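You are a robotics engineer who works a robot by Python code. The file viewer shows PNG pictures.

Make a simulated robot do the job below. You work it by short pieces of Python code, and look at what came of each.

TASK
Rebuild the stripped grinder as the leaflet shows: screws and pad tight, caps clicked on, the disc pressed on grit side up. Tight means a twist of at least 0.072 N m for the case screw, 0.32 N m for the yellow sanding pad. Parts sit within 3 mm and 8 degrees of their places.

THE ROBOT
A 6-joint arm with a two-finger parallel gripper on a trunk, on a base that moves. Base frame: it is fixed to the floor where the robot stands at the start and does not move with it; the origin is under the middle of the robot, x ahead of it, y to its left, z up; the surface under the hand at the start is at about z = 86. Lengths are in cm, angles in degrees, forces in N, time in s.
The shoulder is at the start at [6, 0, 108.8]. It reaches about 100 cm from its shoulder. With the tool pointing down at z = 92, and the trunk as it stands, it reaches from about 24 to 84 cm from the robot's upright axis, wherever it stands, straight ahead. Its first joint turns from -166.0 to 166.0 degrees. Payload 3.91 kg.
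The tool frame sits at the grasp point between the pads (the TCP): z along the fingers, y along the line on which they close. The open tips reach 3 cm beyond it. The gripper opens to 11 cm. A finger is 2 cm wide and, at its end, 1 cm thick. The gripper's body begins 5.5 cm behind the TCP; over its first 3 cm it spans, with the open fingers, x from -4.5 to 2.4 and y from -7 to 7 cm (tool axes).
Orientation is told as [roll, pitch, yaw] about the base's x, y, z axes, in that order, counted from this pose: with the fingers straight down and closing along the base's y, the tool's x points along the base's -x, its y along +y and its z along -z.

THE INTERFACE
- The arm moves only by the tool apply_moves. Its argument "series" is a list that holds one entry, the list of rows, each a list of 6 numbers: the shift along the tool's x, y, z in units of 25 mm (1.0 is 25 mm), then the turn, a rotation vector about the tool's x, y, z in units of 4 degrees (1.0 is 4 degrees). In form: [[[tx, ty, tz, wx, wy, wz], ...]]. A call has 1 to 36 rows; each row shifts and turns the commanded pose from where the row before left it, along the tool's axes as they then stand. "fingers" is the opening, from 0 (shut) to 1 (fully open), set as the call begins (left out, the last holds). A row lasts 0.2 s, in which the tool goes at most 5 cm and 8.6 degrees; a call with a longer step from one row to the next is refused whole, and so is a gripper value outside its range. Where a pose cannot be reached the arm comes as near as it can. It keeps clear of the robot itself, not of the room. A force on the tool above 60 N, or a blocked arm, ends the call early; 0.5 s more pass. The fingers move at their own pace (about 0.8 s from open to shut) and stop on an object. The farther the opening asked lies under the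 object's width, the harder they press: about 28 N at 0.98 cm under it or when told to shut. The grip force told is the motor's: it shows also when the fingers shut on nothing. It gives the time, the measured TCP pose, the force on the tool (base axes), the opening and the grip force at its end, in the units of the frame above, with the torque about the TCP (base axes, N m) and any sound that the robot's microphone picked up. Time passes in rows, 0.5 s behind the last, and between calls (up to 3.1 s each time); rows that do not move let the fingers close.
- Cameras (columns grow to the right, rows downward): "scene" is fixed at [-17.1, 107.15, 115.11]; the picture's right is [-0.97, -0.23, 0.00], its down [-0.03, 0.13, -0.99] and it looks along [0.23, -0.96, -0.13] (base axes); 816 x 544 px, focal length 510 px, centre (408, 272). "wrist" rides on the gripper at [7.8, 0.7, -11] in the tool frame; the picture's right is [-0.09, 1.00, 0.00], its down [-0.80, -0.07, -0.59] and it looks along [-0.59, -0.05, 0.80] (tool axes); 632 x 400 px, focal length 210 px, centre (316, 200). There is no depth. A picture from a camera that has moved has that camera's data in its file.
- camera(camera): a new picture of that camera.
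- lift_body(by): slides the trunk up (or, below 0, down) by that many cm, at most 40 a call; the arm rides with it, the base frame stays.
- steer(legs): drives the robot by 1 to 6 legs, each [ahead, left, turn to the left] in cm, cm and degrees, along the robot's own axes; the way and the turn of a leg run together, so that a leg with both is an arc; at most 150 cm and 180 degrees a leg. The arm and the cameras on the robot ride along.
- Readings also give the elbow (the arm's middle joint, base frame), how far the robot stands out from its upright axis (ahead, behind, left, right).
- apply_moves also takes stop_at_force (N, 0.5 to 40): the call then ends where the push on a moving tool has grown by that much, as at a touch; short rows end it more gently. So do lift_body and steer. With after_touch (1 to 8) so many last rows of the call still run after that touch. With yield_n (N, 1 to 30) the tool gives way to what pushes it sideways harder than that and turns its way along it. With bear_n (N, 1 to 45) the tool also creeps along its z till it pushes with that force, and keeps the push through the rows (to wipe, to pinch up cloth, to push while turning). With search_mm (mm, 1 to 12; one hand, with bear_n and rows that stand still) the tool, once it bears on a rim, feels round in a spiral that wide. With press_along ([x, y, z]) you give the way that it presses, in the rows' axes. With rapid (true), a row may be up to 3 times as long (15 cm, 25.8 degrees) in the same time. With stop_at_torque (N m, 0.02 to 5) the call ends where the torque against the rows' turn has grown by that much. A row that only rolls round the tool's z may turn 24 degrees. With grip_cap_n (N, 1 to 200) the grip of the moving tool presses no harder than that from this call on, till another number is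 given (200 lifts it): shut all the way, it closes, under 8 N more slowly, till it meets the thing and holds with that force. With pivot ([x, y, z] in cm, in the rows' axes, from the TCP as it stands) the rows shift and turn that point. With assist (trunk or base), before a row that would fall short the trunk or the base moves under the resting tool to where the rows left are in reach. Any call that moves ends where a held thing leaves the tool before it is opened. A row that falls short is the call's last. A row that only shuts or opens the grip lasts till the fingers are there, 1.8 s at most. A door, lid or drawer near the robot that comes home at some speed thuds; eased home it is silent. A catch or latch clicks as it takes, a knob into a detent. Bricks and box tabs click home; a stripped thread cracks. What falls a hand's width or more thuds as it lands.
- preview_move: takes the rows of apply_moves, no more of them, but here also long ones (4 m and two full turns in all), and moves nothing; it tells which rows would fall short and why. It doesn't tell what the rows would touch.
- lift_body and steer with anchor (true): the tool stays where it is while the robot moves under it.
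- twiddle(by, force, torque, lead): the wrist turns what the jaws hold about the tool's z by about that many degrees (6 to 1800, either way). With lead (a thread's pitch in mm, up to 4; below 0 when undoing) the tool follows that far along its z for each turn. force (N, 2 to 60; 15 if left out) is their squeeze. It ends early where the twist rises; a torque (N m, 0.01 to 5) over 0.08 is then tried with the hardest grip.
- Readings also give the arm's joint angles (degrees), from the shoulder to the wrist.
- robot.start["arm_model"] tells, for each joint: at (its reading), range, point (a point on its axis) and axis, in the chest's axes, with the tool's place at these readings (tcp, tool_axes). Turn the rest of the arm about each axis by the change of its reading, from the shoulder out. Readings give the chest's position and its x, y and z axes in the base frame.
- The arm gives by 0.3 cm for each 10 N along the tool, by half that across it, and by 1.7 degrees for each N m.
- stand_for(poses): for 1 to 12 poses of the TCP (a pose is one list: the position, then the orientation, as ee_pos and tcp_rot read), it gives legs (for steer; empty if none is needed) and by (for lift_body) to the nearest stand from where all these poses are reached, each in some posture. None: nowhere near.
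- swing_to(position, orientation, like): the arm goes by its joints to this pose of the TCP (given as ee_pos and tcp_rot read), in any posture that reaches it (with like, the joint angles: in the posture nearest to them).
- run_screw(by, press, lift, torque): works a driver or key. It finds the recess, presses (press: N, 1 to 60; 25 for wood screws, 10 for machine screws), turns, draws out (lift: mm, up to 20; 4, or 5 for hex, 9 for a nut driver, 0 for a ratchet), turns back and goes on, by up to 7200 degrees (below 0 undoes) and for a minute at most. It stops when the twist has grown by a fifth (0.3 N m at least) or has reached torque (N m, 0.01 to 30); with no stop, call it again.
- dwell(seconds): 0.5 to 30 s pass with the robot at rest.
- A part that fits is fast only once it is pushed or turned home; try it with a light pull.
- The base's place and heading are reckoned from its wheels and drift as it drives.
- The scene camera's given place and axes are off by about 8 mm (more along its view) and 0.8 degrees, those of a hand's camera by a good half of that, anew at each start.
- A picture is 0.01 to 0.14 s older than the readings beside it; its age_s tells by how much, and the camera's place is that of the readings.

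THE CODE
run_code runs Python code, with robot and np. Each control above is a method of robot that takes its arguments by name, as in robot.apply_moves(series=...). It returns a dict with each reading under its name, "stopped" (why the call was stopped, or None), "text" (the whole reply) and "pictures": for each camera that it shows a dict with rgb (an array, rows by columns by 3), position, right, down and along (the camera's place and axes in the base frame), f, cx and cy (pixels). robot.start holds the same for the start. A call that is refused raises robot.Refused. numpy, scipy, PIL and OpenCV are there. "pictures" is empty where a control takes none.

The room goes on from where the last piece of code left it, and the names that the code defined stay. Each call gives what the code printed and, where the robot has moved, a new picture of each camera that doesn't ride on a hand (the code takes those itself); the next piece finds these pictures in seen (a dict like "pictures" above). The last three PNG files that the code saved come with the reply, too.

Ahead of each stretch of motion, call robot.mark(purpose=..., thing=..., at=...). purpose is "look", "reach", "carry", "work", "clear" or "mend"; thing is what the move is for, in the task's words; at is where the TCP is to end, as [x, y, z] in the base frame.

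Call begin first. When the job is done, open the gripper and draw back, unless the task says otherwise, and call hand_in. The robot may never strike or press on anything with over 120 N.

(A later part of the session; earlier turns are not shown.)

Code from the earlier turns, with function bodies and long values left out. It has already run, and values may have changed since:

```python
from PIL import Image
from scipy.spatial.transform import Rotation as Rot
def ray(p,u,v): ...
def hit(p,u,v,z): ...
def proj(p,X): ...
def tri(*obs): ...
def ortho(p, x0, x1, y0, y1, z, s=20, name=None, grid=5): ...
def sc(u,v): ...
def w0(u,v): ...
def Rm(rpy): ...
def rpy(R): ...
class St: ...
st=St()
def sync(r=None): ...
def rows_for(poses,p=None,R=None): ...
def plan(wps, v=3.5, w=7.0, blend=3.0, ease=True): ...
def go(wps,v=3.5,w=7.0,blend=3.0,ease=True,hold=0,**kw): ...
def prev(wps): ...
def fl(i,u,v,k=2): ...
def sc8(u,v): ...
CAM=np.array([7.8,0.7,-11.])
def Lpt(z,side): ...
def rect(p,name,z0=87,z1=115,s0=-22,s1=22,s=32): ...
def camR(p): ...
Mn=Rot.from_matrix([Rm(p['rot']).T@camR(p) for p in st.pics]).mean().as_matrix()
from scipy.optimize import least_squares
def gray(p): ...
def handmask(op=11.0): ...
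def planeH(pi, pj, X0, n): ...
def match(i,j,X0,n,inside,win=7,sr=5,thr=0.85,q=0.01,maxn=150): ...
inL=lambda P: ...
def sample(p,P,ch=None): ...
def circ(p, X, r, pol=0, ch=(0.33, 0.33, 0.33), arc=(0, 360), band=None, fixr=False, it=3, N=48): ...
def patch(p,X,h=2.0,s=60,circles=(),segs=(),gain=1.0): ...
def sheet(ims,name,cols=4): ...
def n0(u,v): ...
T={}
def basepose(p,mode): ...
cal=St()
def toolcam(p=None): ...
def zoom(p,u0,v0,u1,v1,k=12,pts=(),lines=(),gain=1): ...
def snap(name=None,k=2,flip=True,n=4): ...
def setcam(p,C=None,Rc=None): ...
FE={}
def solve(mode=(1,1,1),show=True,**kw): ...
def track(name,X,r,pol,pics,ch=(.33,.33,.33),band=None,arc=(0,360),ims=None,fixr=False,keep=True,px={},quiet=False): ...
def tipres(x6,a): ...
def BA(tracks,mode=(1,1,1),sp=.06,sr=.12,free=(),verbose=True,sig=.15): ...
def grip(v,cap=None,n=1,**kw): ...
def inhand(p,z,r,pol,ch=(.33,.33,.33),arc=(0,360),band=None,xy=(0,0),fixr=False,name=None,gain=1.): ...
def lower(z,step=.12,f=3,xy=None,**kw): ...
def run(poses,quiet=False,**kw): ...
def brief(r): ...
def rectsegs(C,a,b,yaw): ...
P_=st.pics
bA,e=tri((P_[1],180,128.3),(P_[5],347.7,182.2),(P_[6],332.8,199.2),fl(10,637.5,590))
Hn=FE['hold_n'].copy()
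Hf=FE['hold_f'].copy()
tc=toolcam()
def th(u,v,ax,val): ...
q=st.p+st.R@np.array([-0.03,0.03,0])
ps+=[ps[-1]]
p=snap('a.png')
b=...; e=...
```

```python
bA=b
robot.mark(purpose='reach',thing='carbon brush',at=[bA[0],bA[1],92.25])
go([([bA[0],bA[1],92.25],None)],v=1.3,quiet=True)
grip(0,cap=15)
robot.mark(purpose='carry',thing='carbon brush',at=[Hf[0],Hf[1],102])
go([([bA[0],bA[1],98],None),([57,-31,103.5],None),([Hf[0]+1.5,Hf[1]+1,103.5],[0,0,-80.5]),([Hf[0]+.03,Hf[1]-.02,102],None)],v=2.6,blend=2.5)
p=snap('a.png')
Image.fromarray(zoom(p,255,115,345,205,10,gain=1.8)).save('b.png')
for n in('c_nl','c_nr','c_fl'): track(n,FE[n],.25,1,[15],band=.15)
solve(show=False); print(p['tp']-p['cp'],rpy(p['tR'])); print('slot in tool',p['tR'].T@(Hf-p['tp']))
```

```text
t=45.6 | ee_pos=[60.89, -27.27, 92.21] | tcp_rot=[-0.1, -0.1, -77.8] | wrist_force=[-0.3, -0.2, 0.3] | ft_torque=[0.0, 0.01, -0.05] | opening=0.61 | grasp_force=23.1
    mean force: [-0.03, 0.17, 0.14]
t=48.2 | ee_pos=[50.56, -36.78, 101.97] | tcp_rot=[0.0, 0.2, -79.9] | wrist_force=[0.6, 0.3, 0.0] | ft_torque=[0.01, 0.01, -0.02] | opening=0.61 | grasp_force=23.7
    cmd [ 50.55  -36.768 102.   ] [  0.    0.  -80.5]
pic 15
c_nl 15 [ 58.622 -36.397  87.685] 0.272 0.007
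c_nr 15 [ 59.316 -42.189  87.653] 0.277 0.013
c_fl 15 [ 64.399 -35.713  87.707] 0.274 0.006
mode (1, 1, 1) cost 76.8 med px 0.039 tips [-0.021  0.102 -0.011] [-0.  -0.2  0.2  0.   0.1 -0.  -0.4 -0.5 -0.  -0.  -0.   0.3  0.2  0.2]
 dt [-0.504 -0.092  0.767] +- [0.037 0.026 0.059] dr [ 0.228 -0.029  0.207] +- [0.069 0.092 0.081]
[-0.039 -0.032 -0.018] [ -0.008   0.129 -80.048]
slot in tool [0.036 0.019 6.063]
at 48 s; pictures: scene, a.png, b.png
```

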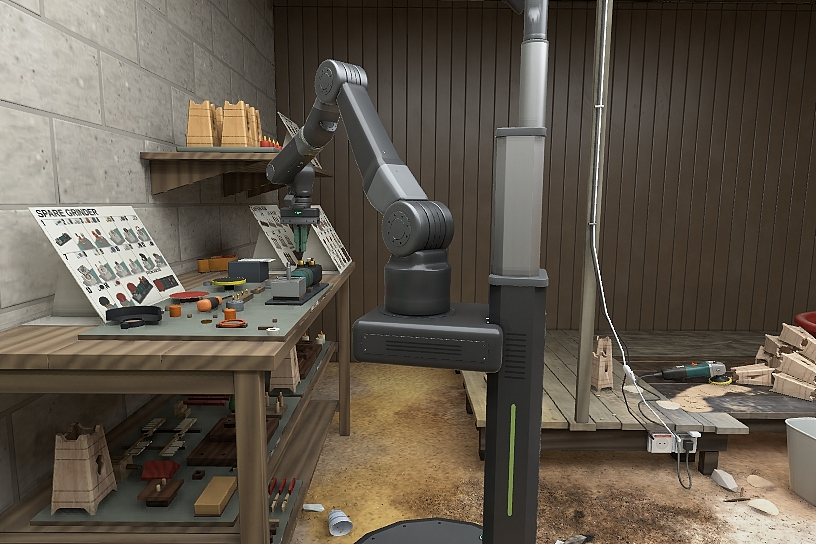

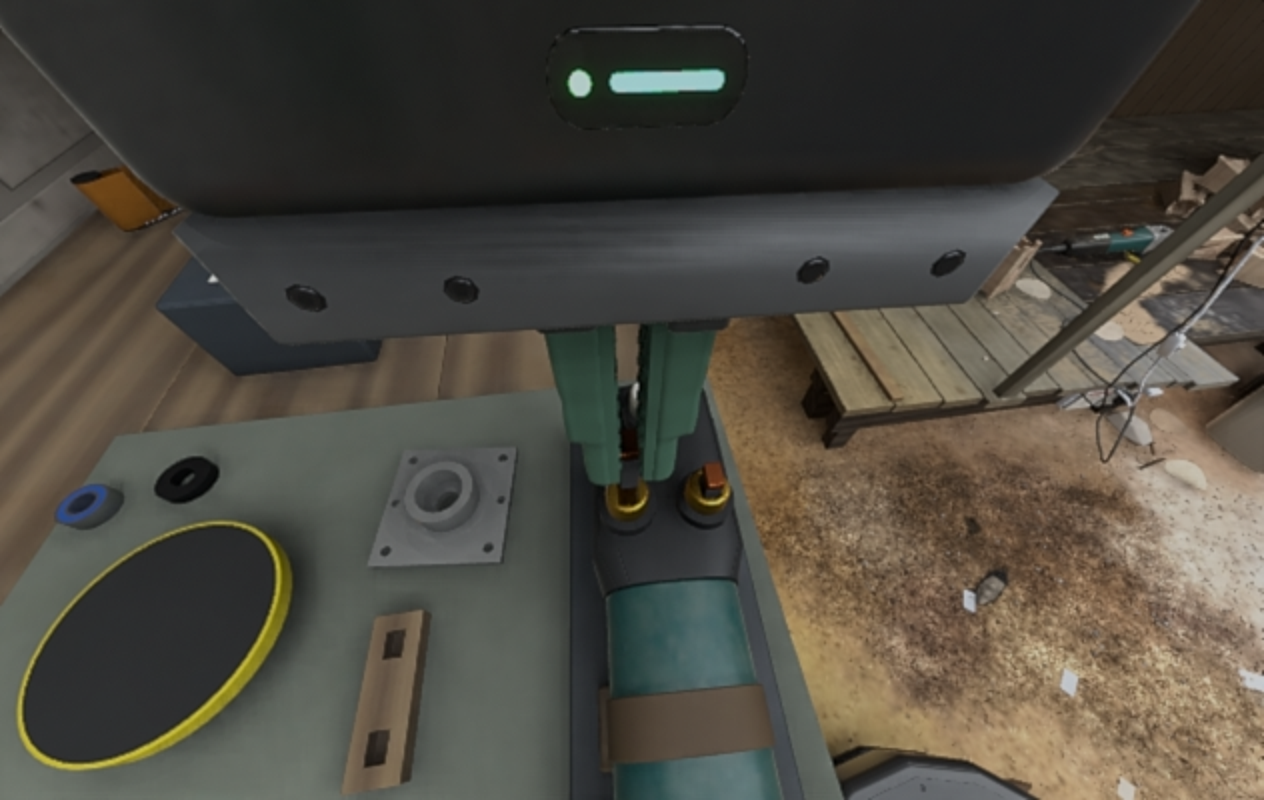

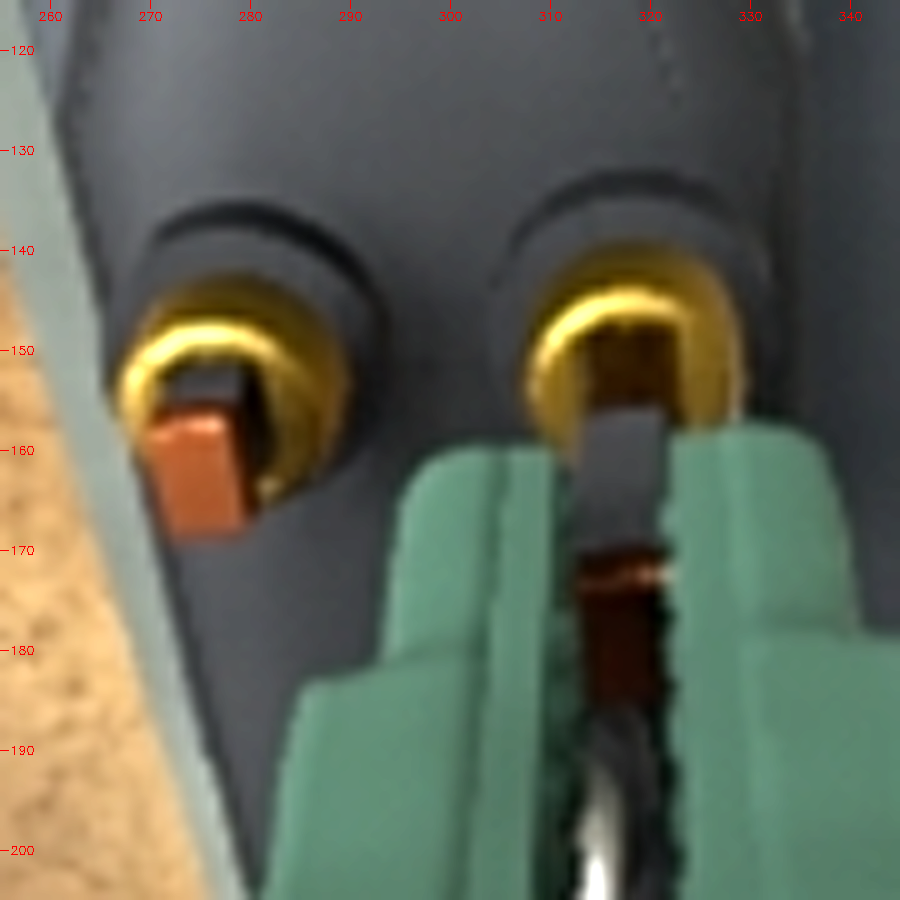

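```python
def descend(q,z1,z2,step=.14,v=.6,f=3,**kw):
    ps=plan([([q[0],q[1],z1],None)],v=v,ease=False) if z1 is not None else []
    z0=z1 if z1 is not None else st.p[2]
    n=int(np.ceil((z0-z2)/step)); ps+=[(np.array([q[0],q[1],z]),st.R) for z in np.linspace(z0,z2,n+1)[1:]]; ps+=[ps[-1]]
    return run(ps,stop_at_force=f,**kw)
q=st.p+st.R@np.array([0.02,0.0,0])
robot.mark(purpose='carry',thing='carbon brush',at=[q[0],q[1],99.1])
r=descend(q,101,99.0)
p=snap('a.png')
Image.fromarray(zoom(p,255,115,345,205,10,gain=1.8)).save('b.png')
```

```text
t=52.4 | ee_pos=[50.63, -36.8, 99.29] | tcp_rot=[0.0, 0.3, -79.9] | wrist_force=[0.1, 1.0, 0.6] | ft_torque=[0.06, -0.02, -0.02] | opening=0.61 | grasp_force=23.6
    stopped in row 18: the force on the tool changed by as much as was asked; the commanded pose now lies on the row's line, as far along as the tool got
    cmd [ 50.547 -36.748  99.29 ] [  0.    0.  -80.5]
pic 16
at 52 s; pictures: scene, a.png, b.png
```

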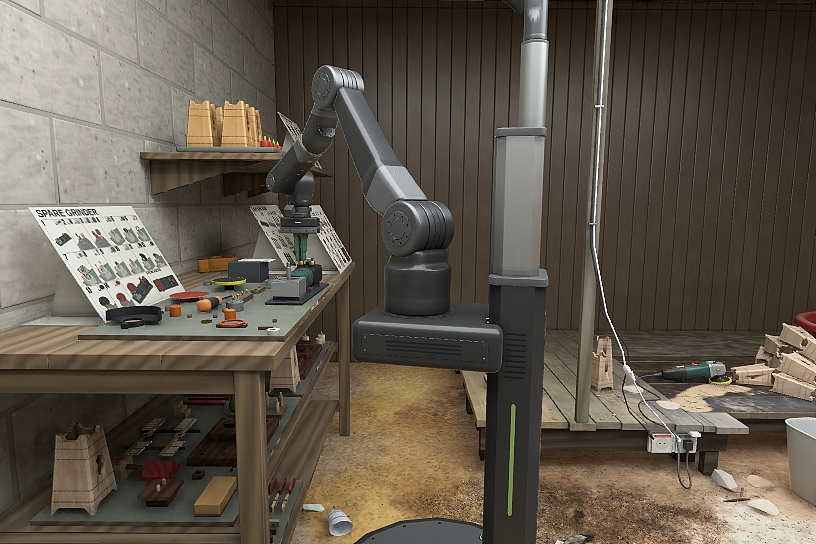

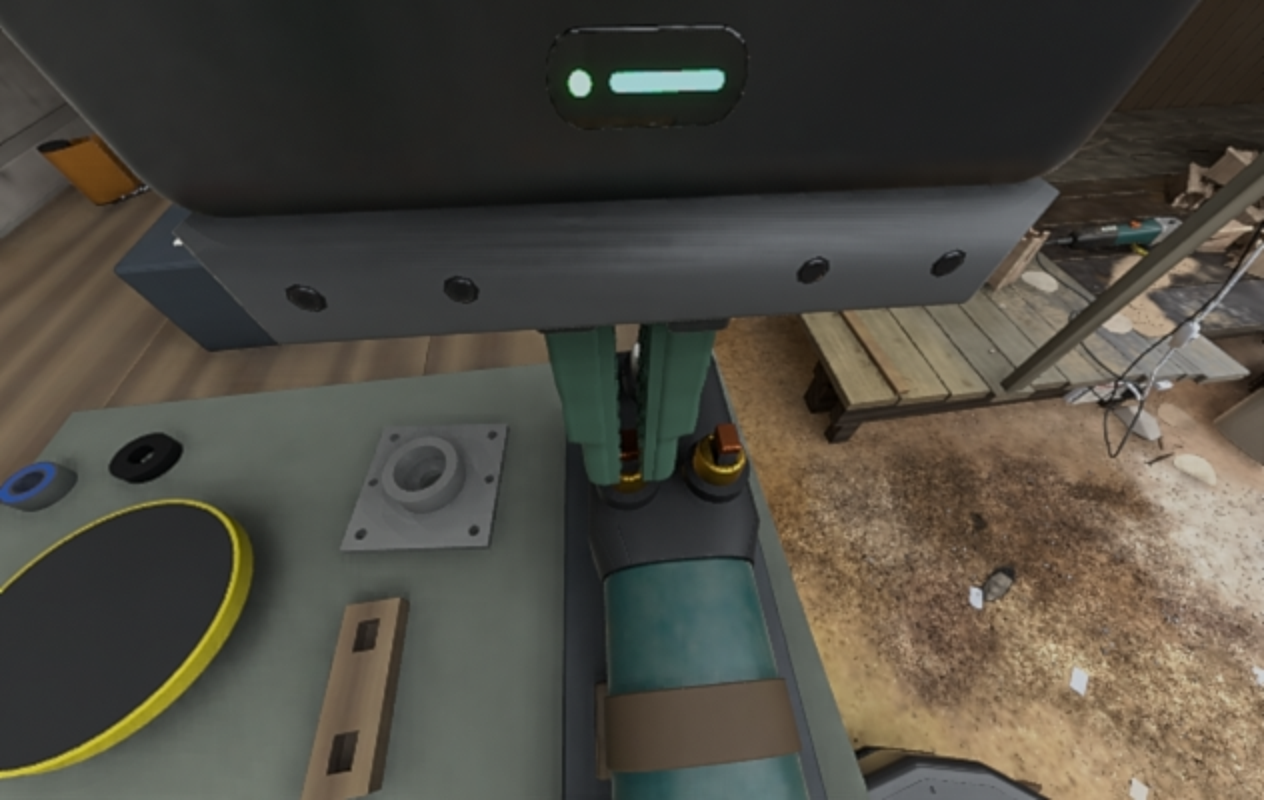

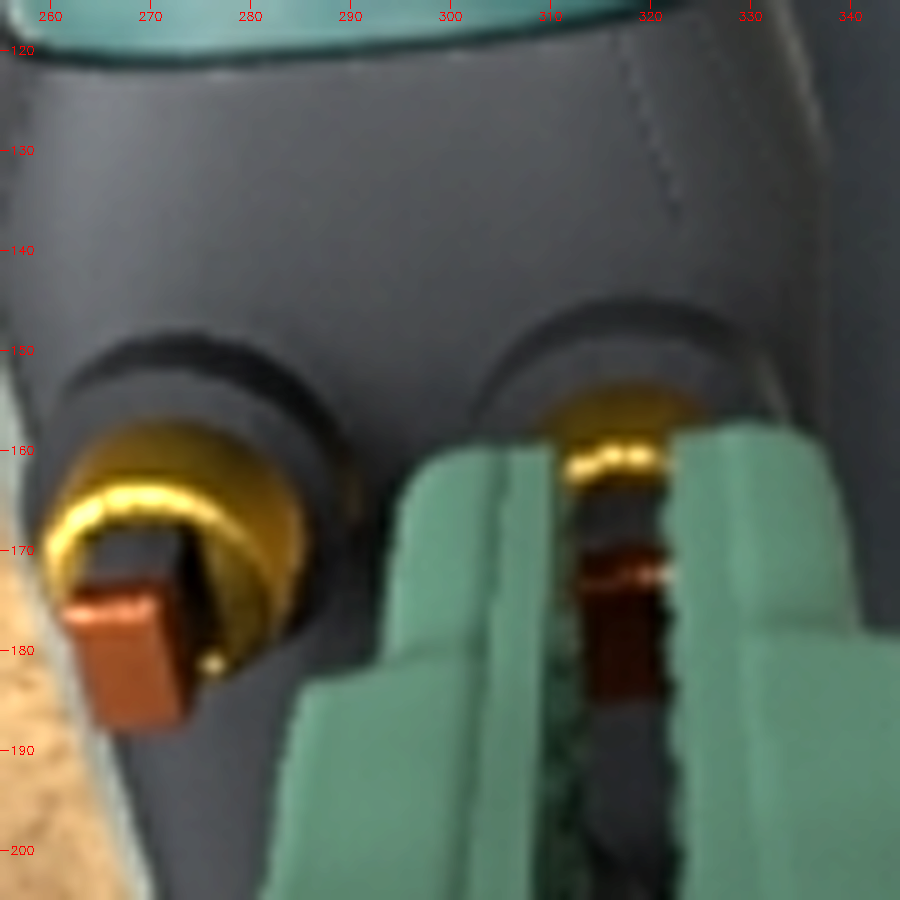

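```python
robot.mark(purpose='clear',thing='carbon brush',at=[st.p[0],st.p[1],103])
grip(0.16)
C1=FE['cap1'].copy()
robot.mark(purpose='reach',thing='orange cap',at=[C1[0],C1[1],96])
ps=plan([([st.p[0],st.p[1],104],None),([51,-15,105],[0,0,-25]),([C1[0],C1[1]-1,99.5],[0,0,9.5]),([C1[0],C1[1],96],None)],v=3.5,w=8,blend=3)
run(ps,fingers=0.34)
p=snap('a.png')
ims=[]; i=len(P_)-1
track('cap1',FE['cap1'],1.25,-1,[i],ch=(1,0,0),ims=ims,band=.2); track('washer',FE['washer'],1.2,1,[i],ch=(-.5,-.5,1),ims=ims,band=.2); track('oring',FE['oring'],2.73,-1,[i],ch=(1,-.5,-.5),ims=ims,band=.2); track('vent',FE['vent'],1.89,-1,[i],ims=ims,band=.2)
sheet(ims,'b.png')
```

```text
t=52.9 | ee_pos=[50.6, -36.85, 99.29] | tcp_rot=[0.0, 0.4, -79.9] | wrist_force=[0.0, 0.9, 0.1] | ft_torque=[0.02, 0.04, -0.02] | opening=1.72 | grasp_force=0.0
    mean force: [-0.4, 0.54, 0.76]
t=57.7 | ee_pos=[48.49, 5.1, 95.83] | tcp_rot=[0.4, 0.2, 10.0] | wrist_force=[-1.0, 0.4, -0.1] | ft_torque=[0.01, 0.01, -0.01] | opening=3.73 | grasp_force=0.1
    cmd [48.786  5.255 96.   ] [0.  0.  9.5]
pic 17
cap1 17 [48.858  5.177 89.47 ] 1.229 0.006
washer 17 [52.7    8.64  87.479] 1.246 0.003
oring 17 [44.647 11.135 88.243] 2.699 0.009
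vent 17 [53.294 -4.313 89.364] 1.89 0.014
at 58 s; pictures: scene, a.png, b.png
```

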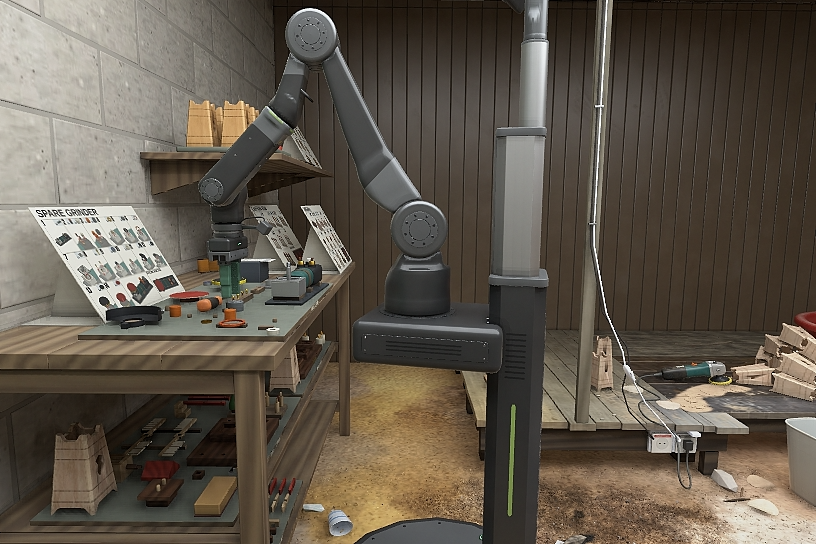

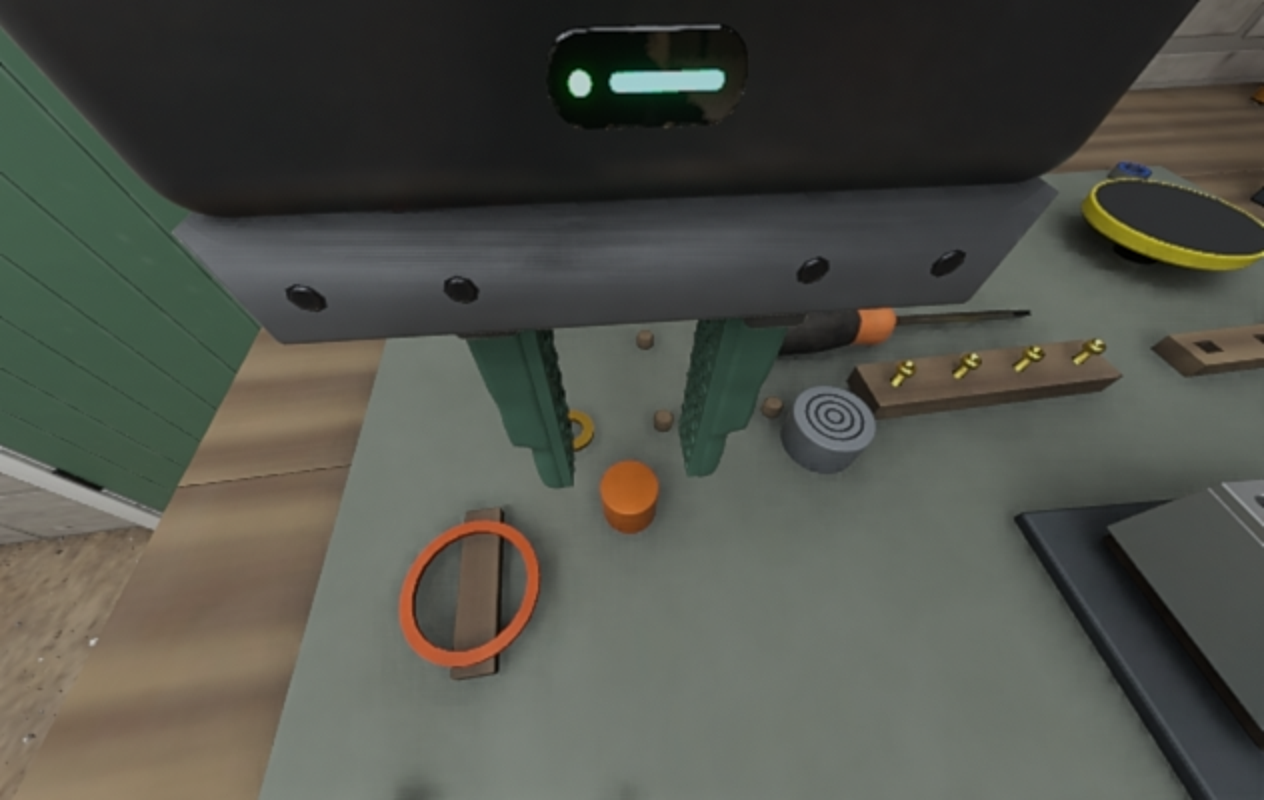

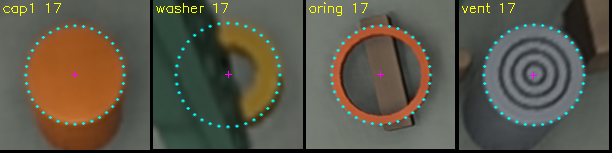

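```python
T['washer']=[t for t in T['washer'] if t[0]!=17]
def measured(p):
    Rc=p['R0']@Mn.T; tc_=p['pos0']-Rc@CAM
    return (tc_+p['ee'])/2, Rot.from_matrix([Rc,Rm(p['rot'])]).mean().as_matrix()
def reloc(p,obs,sp=.06,sr=.12,sig=.2):
    # pose of one picture from known points (X,u,v) with the readings as prior
    t0,R0_=basepose(p,(.4,1,1)); Xs=np.array([o[0] for o in obs]);UV=np.array([o[1:] for o in obs])
    def cam(x):
        R=Rot.from_rotvec(np.radians(x[3:])).as_matrix()@R0_; return t0+x[:3]+R@cal.t,R@cal.M
    def f(x):
        C,Rc=cam(x); q=(Xs-C)@Rc; e=(q[:,:2]/q[:,2:]*210.5+[316,200]-UV)/np.hypot(sig,.025*210/q[:,2:])
        return np.r_[e.ravel(),x[:3]/sp,x[3:]/sr]
    s=least_squares(f,np.zeros(6),loss='soft_l1',f_scale=2); setcam(p,*cam(s.x))
    print('reloc',p['tp'],rpy(p['tR']),'shift',s.x,'res',np.round(s.fun[:-6],1))
def rebase(p):
    st.p=p['tp'].copy(); st.R=p['tR'].copy()
P_[17]['cp'],P_[17]['cR']=measured(P_[17])
solve((.5,1,1),show=False); p=P_[17]; print(p['tp'],rpy(p['tR']),FE['cap1'],FE['vent'],FE['oring']); rebase(p)
C1=FE['cap1'].copy(); RG=Rm([0,0,9.5])
robot.mark(purpose='reach',thing='orange cap',at=[C1[0],C1[1],91.1])
go([([C1[0],C1[1],93.5],RG),([C1[0],C1[1],91.1],RG)],v=1.5,blend=1)
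grip(0,cap=200)
p=snap('a.png')
o=inhand(p,91.1-C1[2],1.24,-1,ch=(1,0,0),arc=(-70,70),band=.15,fixr=True,name='b.png')
```

```text
mode (0.5, 1, 1) cost 79.9 med px 0.04 tips [-0.024  0.095 -0.016] [-0.1 -0.2  0.1 -0.   0.1 -0.  -0.4 -0.5 -0.  -0.1 -0.   0.3  0.1  0.2]
 dt [-0.523 -0.088  0.784] +- [0.036 0.025 0.058] dr [ 0.234 -0.015  0.213] +- [0.067 0.091 0.077]
[48.391  5.149 95.834] [ 0.335  0.153 10.02 ] [48.768  5.219 89.437] [53.199 -4.238 89.341] [44.543 11.174 88.204]
t=59.1 | ee_pos=[48.68, 5.18, 91.23] | tcp_rot=[-0.1, -0.3, 9.6] | wrist_force=[0.2, 0.3, -0.2] | ft_torque=[0.07, 0.05, 0.02] | opening=3.73 | grasp_force=0.0
    cmd [48.768  5.219 91.1  ] [0.  0.  9.5]
t=59.9 | ee_pos=[48.69, 5.19, 91.27] | tcp_rot=[-0.1, -0.2, 9.6] | wrist_force=[-0.4, 0.1, 0.1] | ft_torque=[-0.02, -0.02, 0.0] | opening=2.44 | grasp_force=27.9
    mean force: [0.0, -0.16, 0.13]
pic 18
in hand [0.049 0.07  1.663] r 1.24 res 0.013
at 60 s; pictures: scene, a.png, b.png
```

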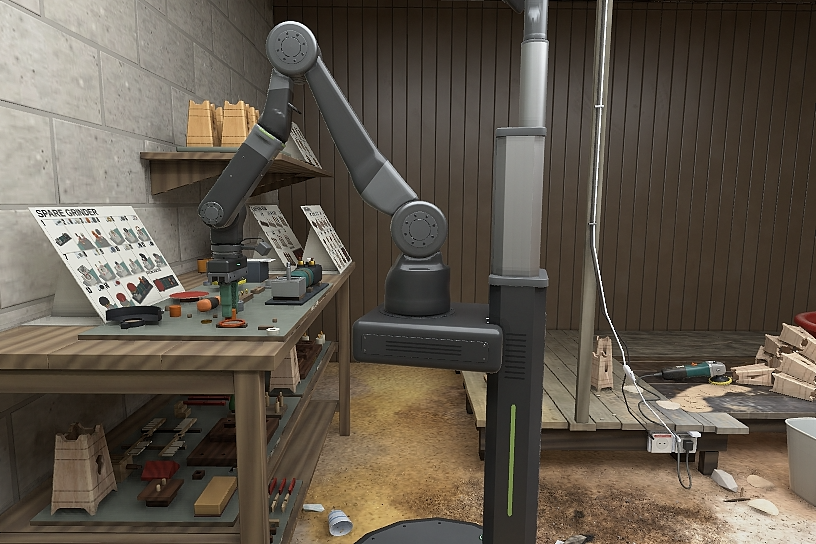

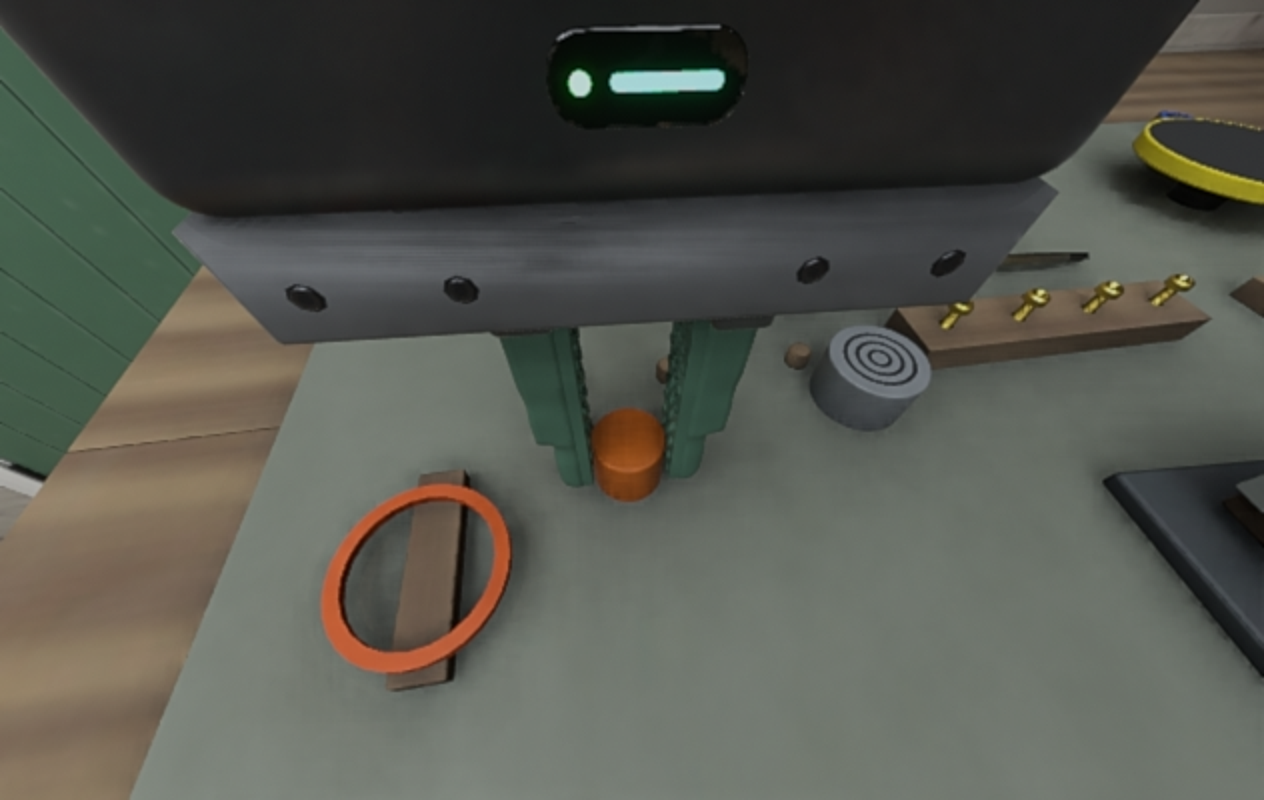

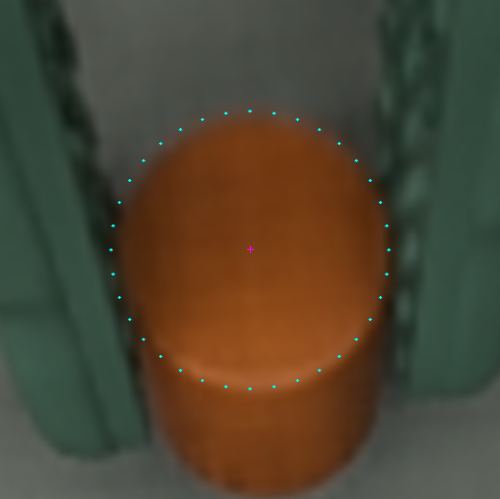

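```python
def blendread(a=.5):
    r=st.last; st.p=st.p+a*(np.array(r['ee_pos'])-st.p); st.R=st.R@Rot.from_rotvec(a*Rot.from_matrix(st.R.T@Rm(r['tcp_rot'])).as_rotvec()).as_matrix()
blendread(.5)
Hn=FE['hold_n'].copy();Hf=FE['hold_f'].copy(); print(Hn,Hf)
robot.mark(purpose='carry',thing='orange cap',at=[Hf[0],Hf[1],102.5])
go([([C1[0],C1[1],96],RG),([51,-10,104],RG),([Hf[0],Hf[1]+3,104],RG),([Hf[0],Hf[1],102.5],RG)],v=3.5,blend=3)
p=snap('a.png')
def locate(p,items,ims=None,**kw):
    obs=[]
    for it in items:
        n,r,pol=it[:3]; k=dict(band=.2); k.update(it[3] if len(it)>3 else {})
        C,rr,res=circ(p,FE[n],r,pol,**k); print(' ',n,C-FE[n],round(rr,3),round(res,3)); obs.append((FE[n],*proj(p,C)))
        if ims is not None: h=max(.8,r*1.5); ims.append(patch(p,C,h=h,s=100/h,circles=[(C,rr)]))
    reloc(p,obs,**kw); return obs
ims=[]; locate(p,[('h_fl',.26,1),('h_fr',.26,1),('h_nr',.26,1)],ims)
ims+=[patch(p,Hn,h=1.5,s=100,circles=[(Hn,.85)]),patch(p,Hf,h=1.5,s=100,circles=[(Hf,.85)])]
sheet(ims,'b.png',5)
```

```text
[ 47.141 -37.34   95.996] [ 50.536 -36.782  95.888]
t=64.5 | ee_pos=[50.55, -36.75, 102.71] | tcp_rot=[-0.1, -0.2, 9.6] | wrist_force=[-1.2, 0.1, 0.0] | ft_torque=[0.04, -0.04, -0.01] | opening=2.44 | grasp_force=27.8
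    cmd [ 50.536 -36.782 102.5  ] [0.  0.  9.5]
pic 19
  h_fl [-0.07 -0.04  0.  ] 0.262 0.011
  h_fr [-0.066 -0.063  0.   ] 0.263 0.014
  h_nr [-0.057 -0.061  0.   ] 0.274 0.013
reloc [ 50.539 -36.744 102.643] [-0.15  -0.125  9.47 ] shift [ 0.038  0.024  0.009  0.004 -0.016 -0.072] res [-0.5  0.   0.4  0.1  0.3  0.2]
at 65 s; pictures: scene, a.png, b.png
```

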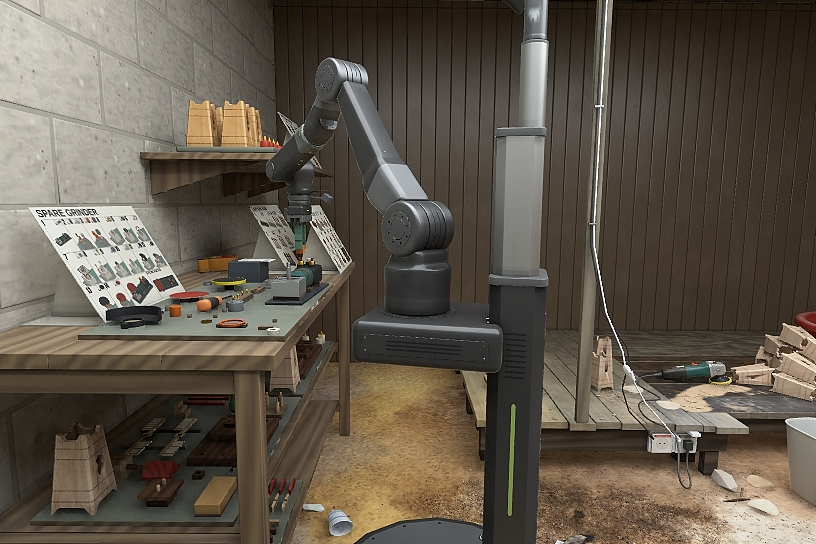

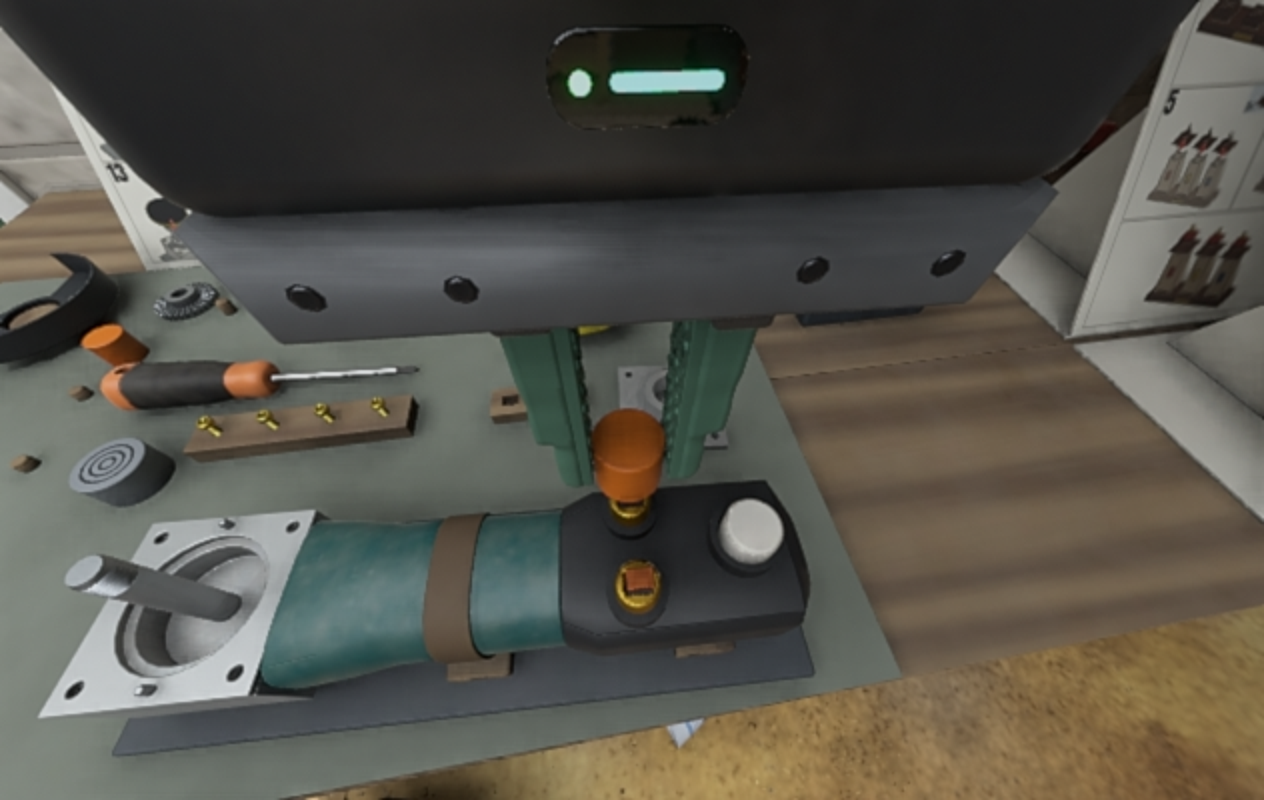

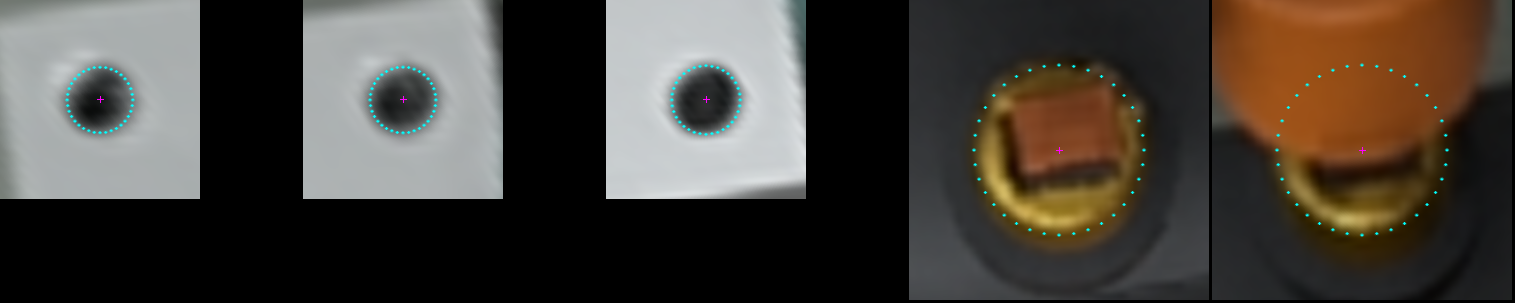

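```python
o=inhand(p,1.78,1.22,-1,ch=(1,0,0),arc=(-60,60),band=.15,fixr=True)
o2=inhand(p,4.0,1.22,-1,ch=(1,-1,0),arc=(125,235),band=.15,fixr=True)
rebase(p)
q=Hf-RG@np.array([0.0,0.03,0])
robot.mark(purpose='carry',thing='orange cap',at=[q[0],q[1],99.1])
ps=plan([([q[0],q[1],101.3],RG)],v=.6,ease=False)+[(np.array([q[0],q[1],z]),RG) for z in np.arange(101.1,98.7,-.16)]
r=run(ps,stop_at_force=4)
p=snap('a.png')
```

```text
in hand [0.148 0.026 1.78 ] r 1.22 res 0.011
in hand [0.105 0.043 4.   ] r 1.22 res 0.006
t=68.5 | ee_pos=[50.55, -36.75, 99.42] | tcp_rot=[0.0, -0.1, 9.4] | wrist_force=[0.3, 0.7, 0.4] | ft_torque=[0.04, -0.03, 0.0] | opening=2.44 | grasp_force=28.0
    stopped in row 17: the force on the tool changed by as much as was asked; the commanded pose now lies on the row's line, as far along as the tool got
    cmd [ 50.541 -36.812  99.42 ] [0.  0.  9.5]
pic 20
at 68 s; pictures: scene, a.png
```

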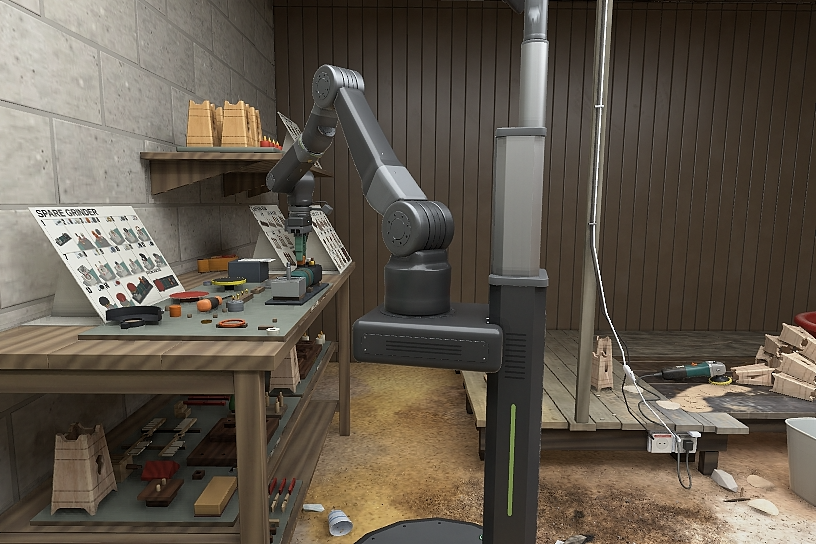

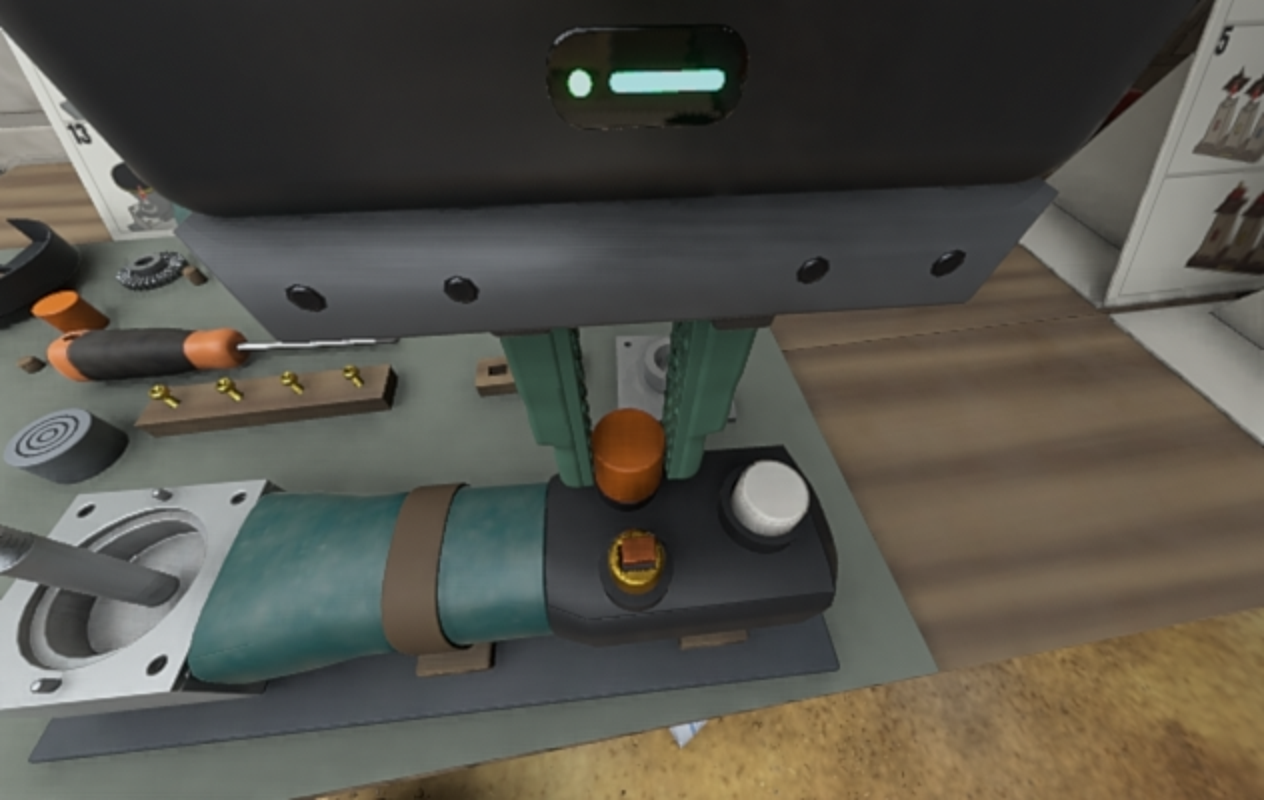

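```python
robot.mark(purpose='work',thing='orange cap',at=[st.p[0],st.p[1],99.1])
keep=(st.p.copy(),st.R.copy())
r=robot.apply_moves(series=[[[0.]*6]*6],bear_n=20); st.last=r; brief(r)
p=snap('a.png')
o=inhand(p,1.78,1.22,-1,ch=(1,0,0),arc=(-60,60),band=.15,fixr=True)
```

```text
t=69.8 | ee_pos=[50.47, -36.7, 99.19] | tcp_rot=[-0.3, -0.3, 9.6] | wrist_force=[-0.5, 2.6, 17.8] | ft_torque=[0.06, 0.02, -0.01] | opening=2.45 | grasp_force=28.0
    mean force: [-0.19, 1.42, 14.22]
    heard: snap
pic 21
in hand [0.058 0.026 1.78 ] r 1.22 res 0.01
at 70 s; pictures: scene, a.png
```

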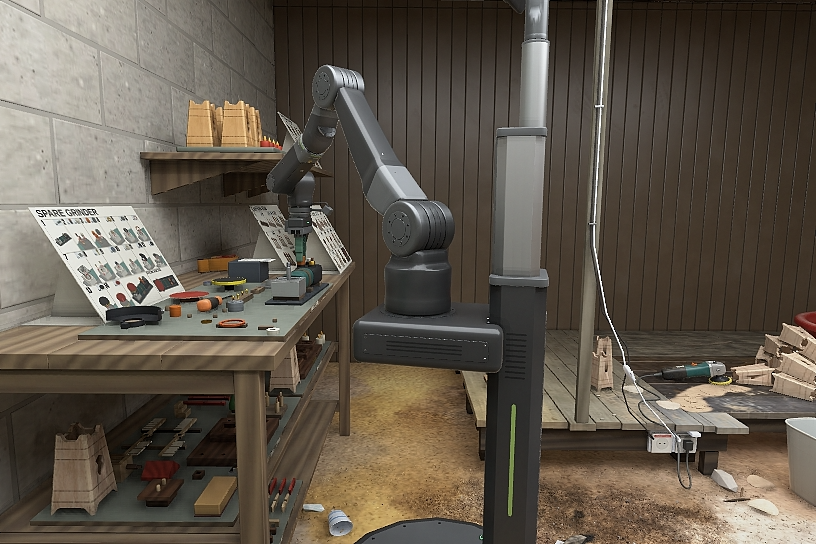

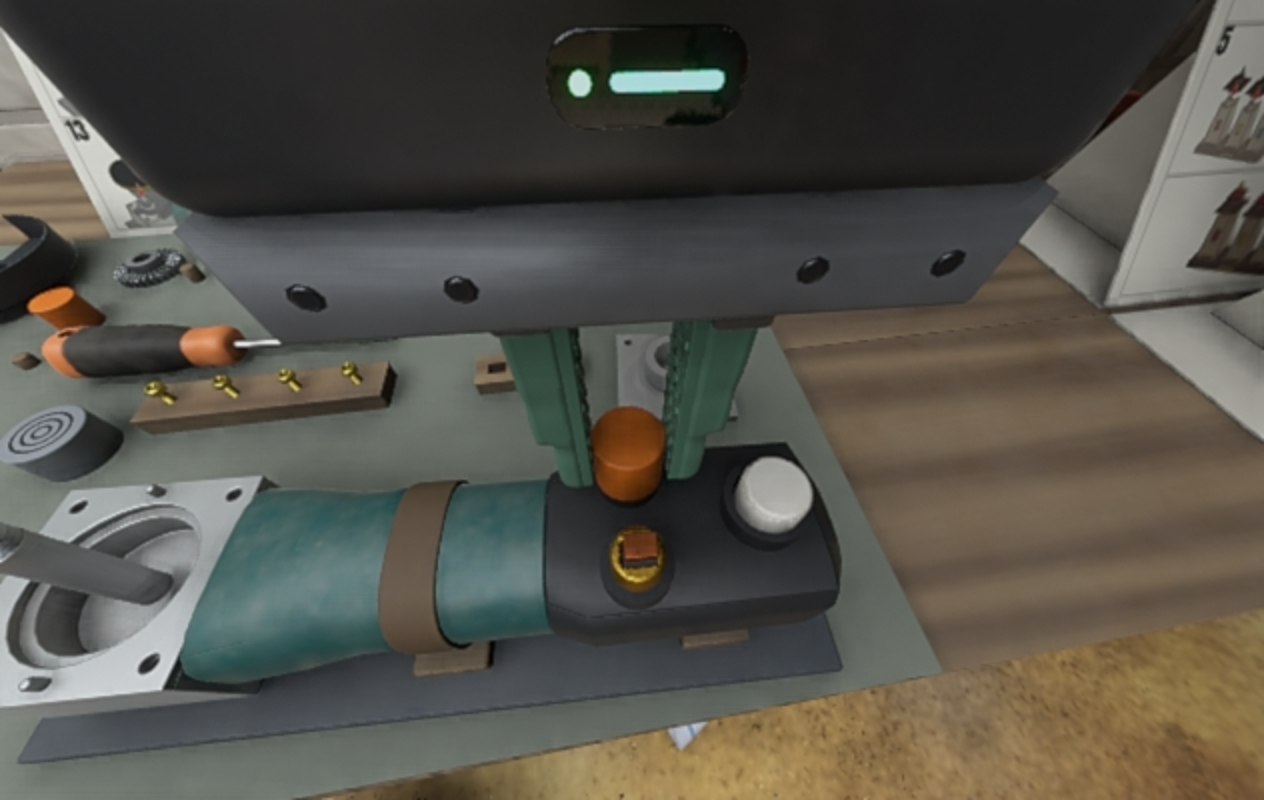

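```python
def up(d,n=3,hold=3,**kw):
    r=robot.apply_moves(series=[[[0,0,-d/n/2.5,0,0,0]]*n+[[0.]*6]*hold],**kw); st.last=r; brief(r); return r
r=up(0.66)
```

```text
t=71.1 | ee_pos=[50.48, -36.7, 99.2] | tcp_rot=[-0.3, -0.2, 9.6] | wrist_force=[0.7, 1.2, 4.0] | ft_torque=[-0.04, -0.09, -0.02] | opening=2.44 | grasp_force=27.8
    mean force: [-0.66, 1.82, 4.59]
at 71 s; pictures: scene
```

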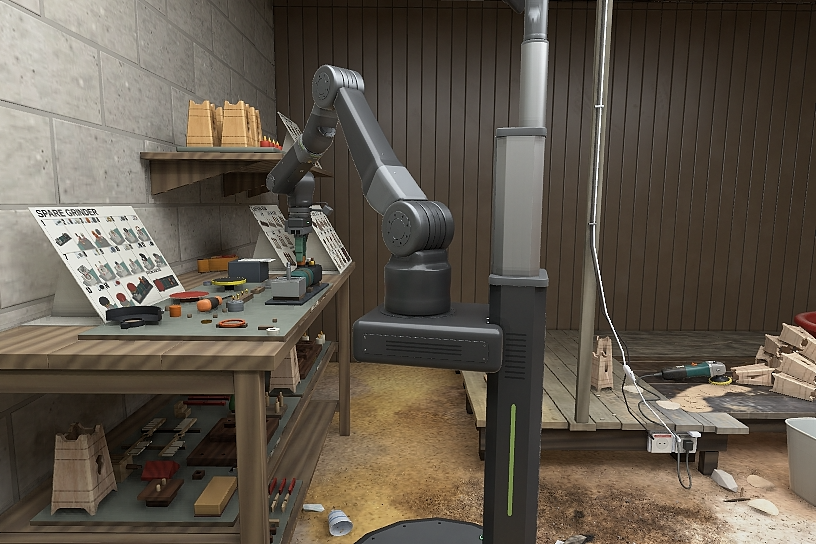

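```python
r=up(0.36,n=2)
```

```text
t=72.2 | ee_pos=[50.49, -36.7, 99.2] | tcp_rot=[-0.1, 0.0, 9.5] | wrist_force=[-2.1, 0.5, -2.1] | ft_torque=[-0.04, -0.06, -0.03] | opening=2.44 | grasp_force=27.8
    mean force: [-2.73, 1.24, -2.32]
at 72 s; pictures: scene
```

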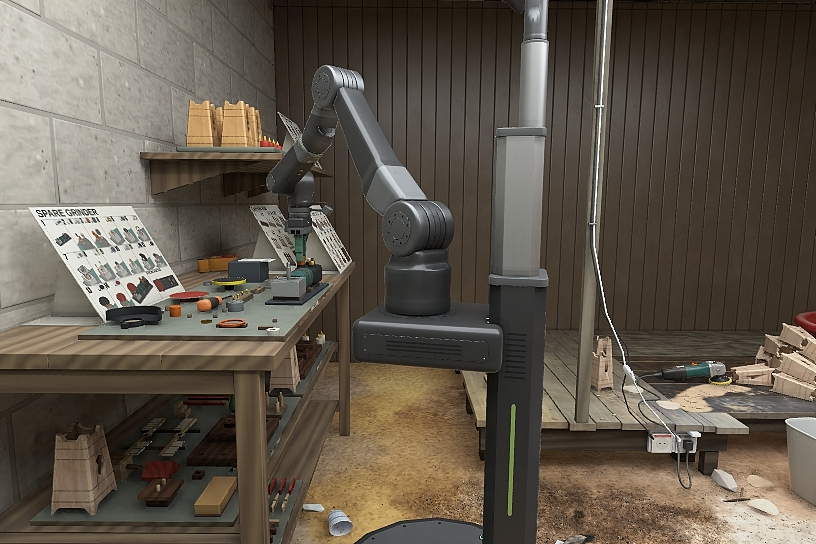

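```python
robot.mark(purpose='clear',thing='orange cap',at=[50.5,-36.7,103])
r=grip(0.32); sync()
C2=FE['cap2'].copy()
robot.mark(purpose='reach',thing='orange cap',at=[C2[0],C2[1],96])
go([([st.p[0],st.p[1],103.5],RG),([57,-15,103.5],RG),([C2[0],C2[1]-1,99],RG),([C2[0],C2[1],96],RG)],v=4,blend=3)
p=snap('a.png'); i=len(P_)-1; ims=[]
C,rr,res=circ(p,C2,1.23,-1,(1,0,0),band=.25); print(C,rr,res, p['tR'].T@(C-p['tp']))
Image.fromarray(patch(p,C,h=2,s=100,circles=[(C,rr)])).save('b.png')
```

```text
t=73.0 | ee_pos=[50.68, -36.79, 99.3] | tcp_rot=[-0.1, 0.0, 9.5] | wrist_force=[0.9, -0.7, 0.2] | ft_torque=[0.01, -0.02, -0.04] | opening=3.5 | grasp_force=0.0
    mean force: [-1.12, 0.54, -0.94]
t=77.0 | ee_pos=[63.4, 4.86, 96.21] | tcp_rot=[-0.1, 0.0, 9.5] | wrist_force=[0.0, -0.2, -0.5] | ft_torque=[0.03, -0.04, 0.01] | opening=3.5 | grasp_force=0.1
    cmd [63.457  4.875 96.   ] [0.  0.  9.5]
pic 22
[63.495  4.912 89.496] 1.2329650884596317 0.005807849032202602 [-0.131  0.086  6.604]
at 77 s; pictures: scene, a.png, b.png
```

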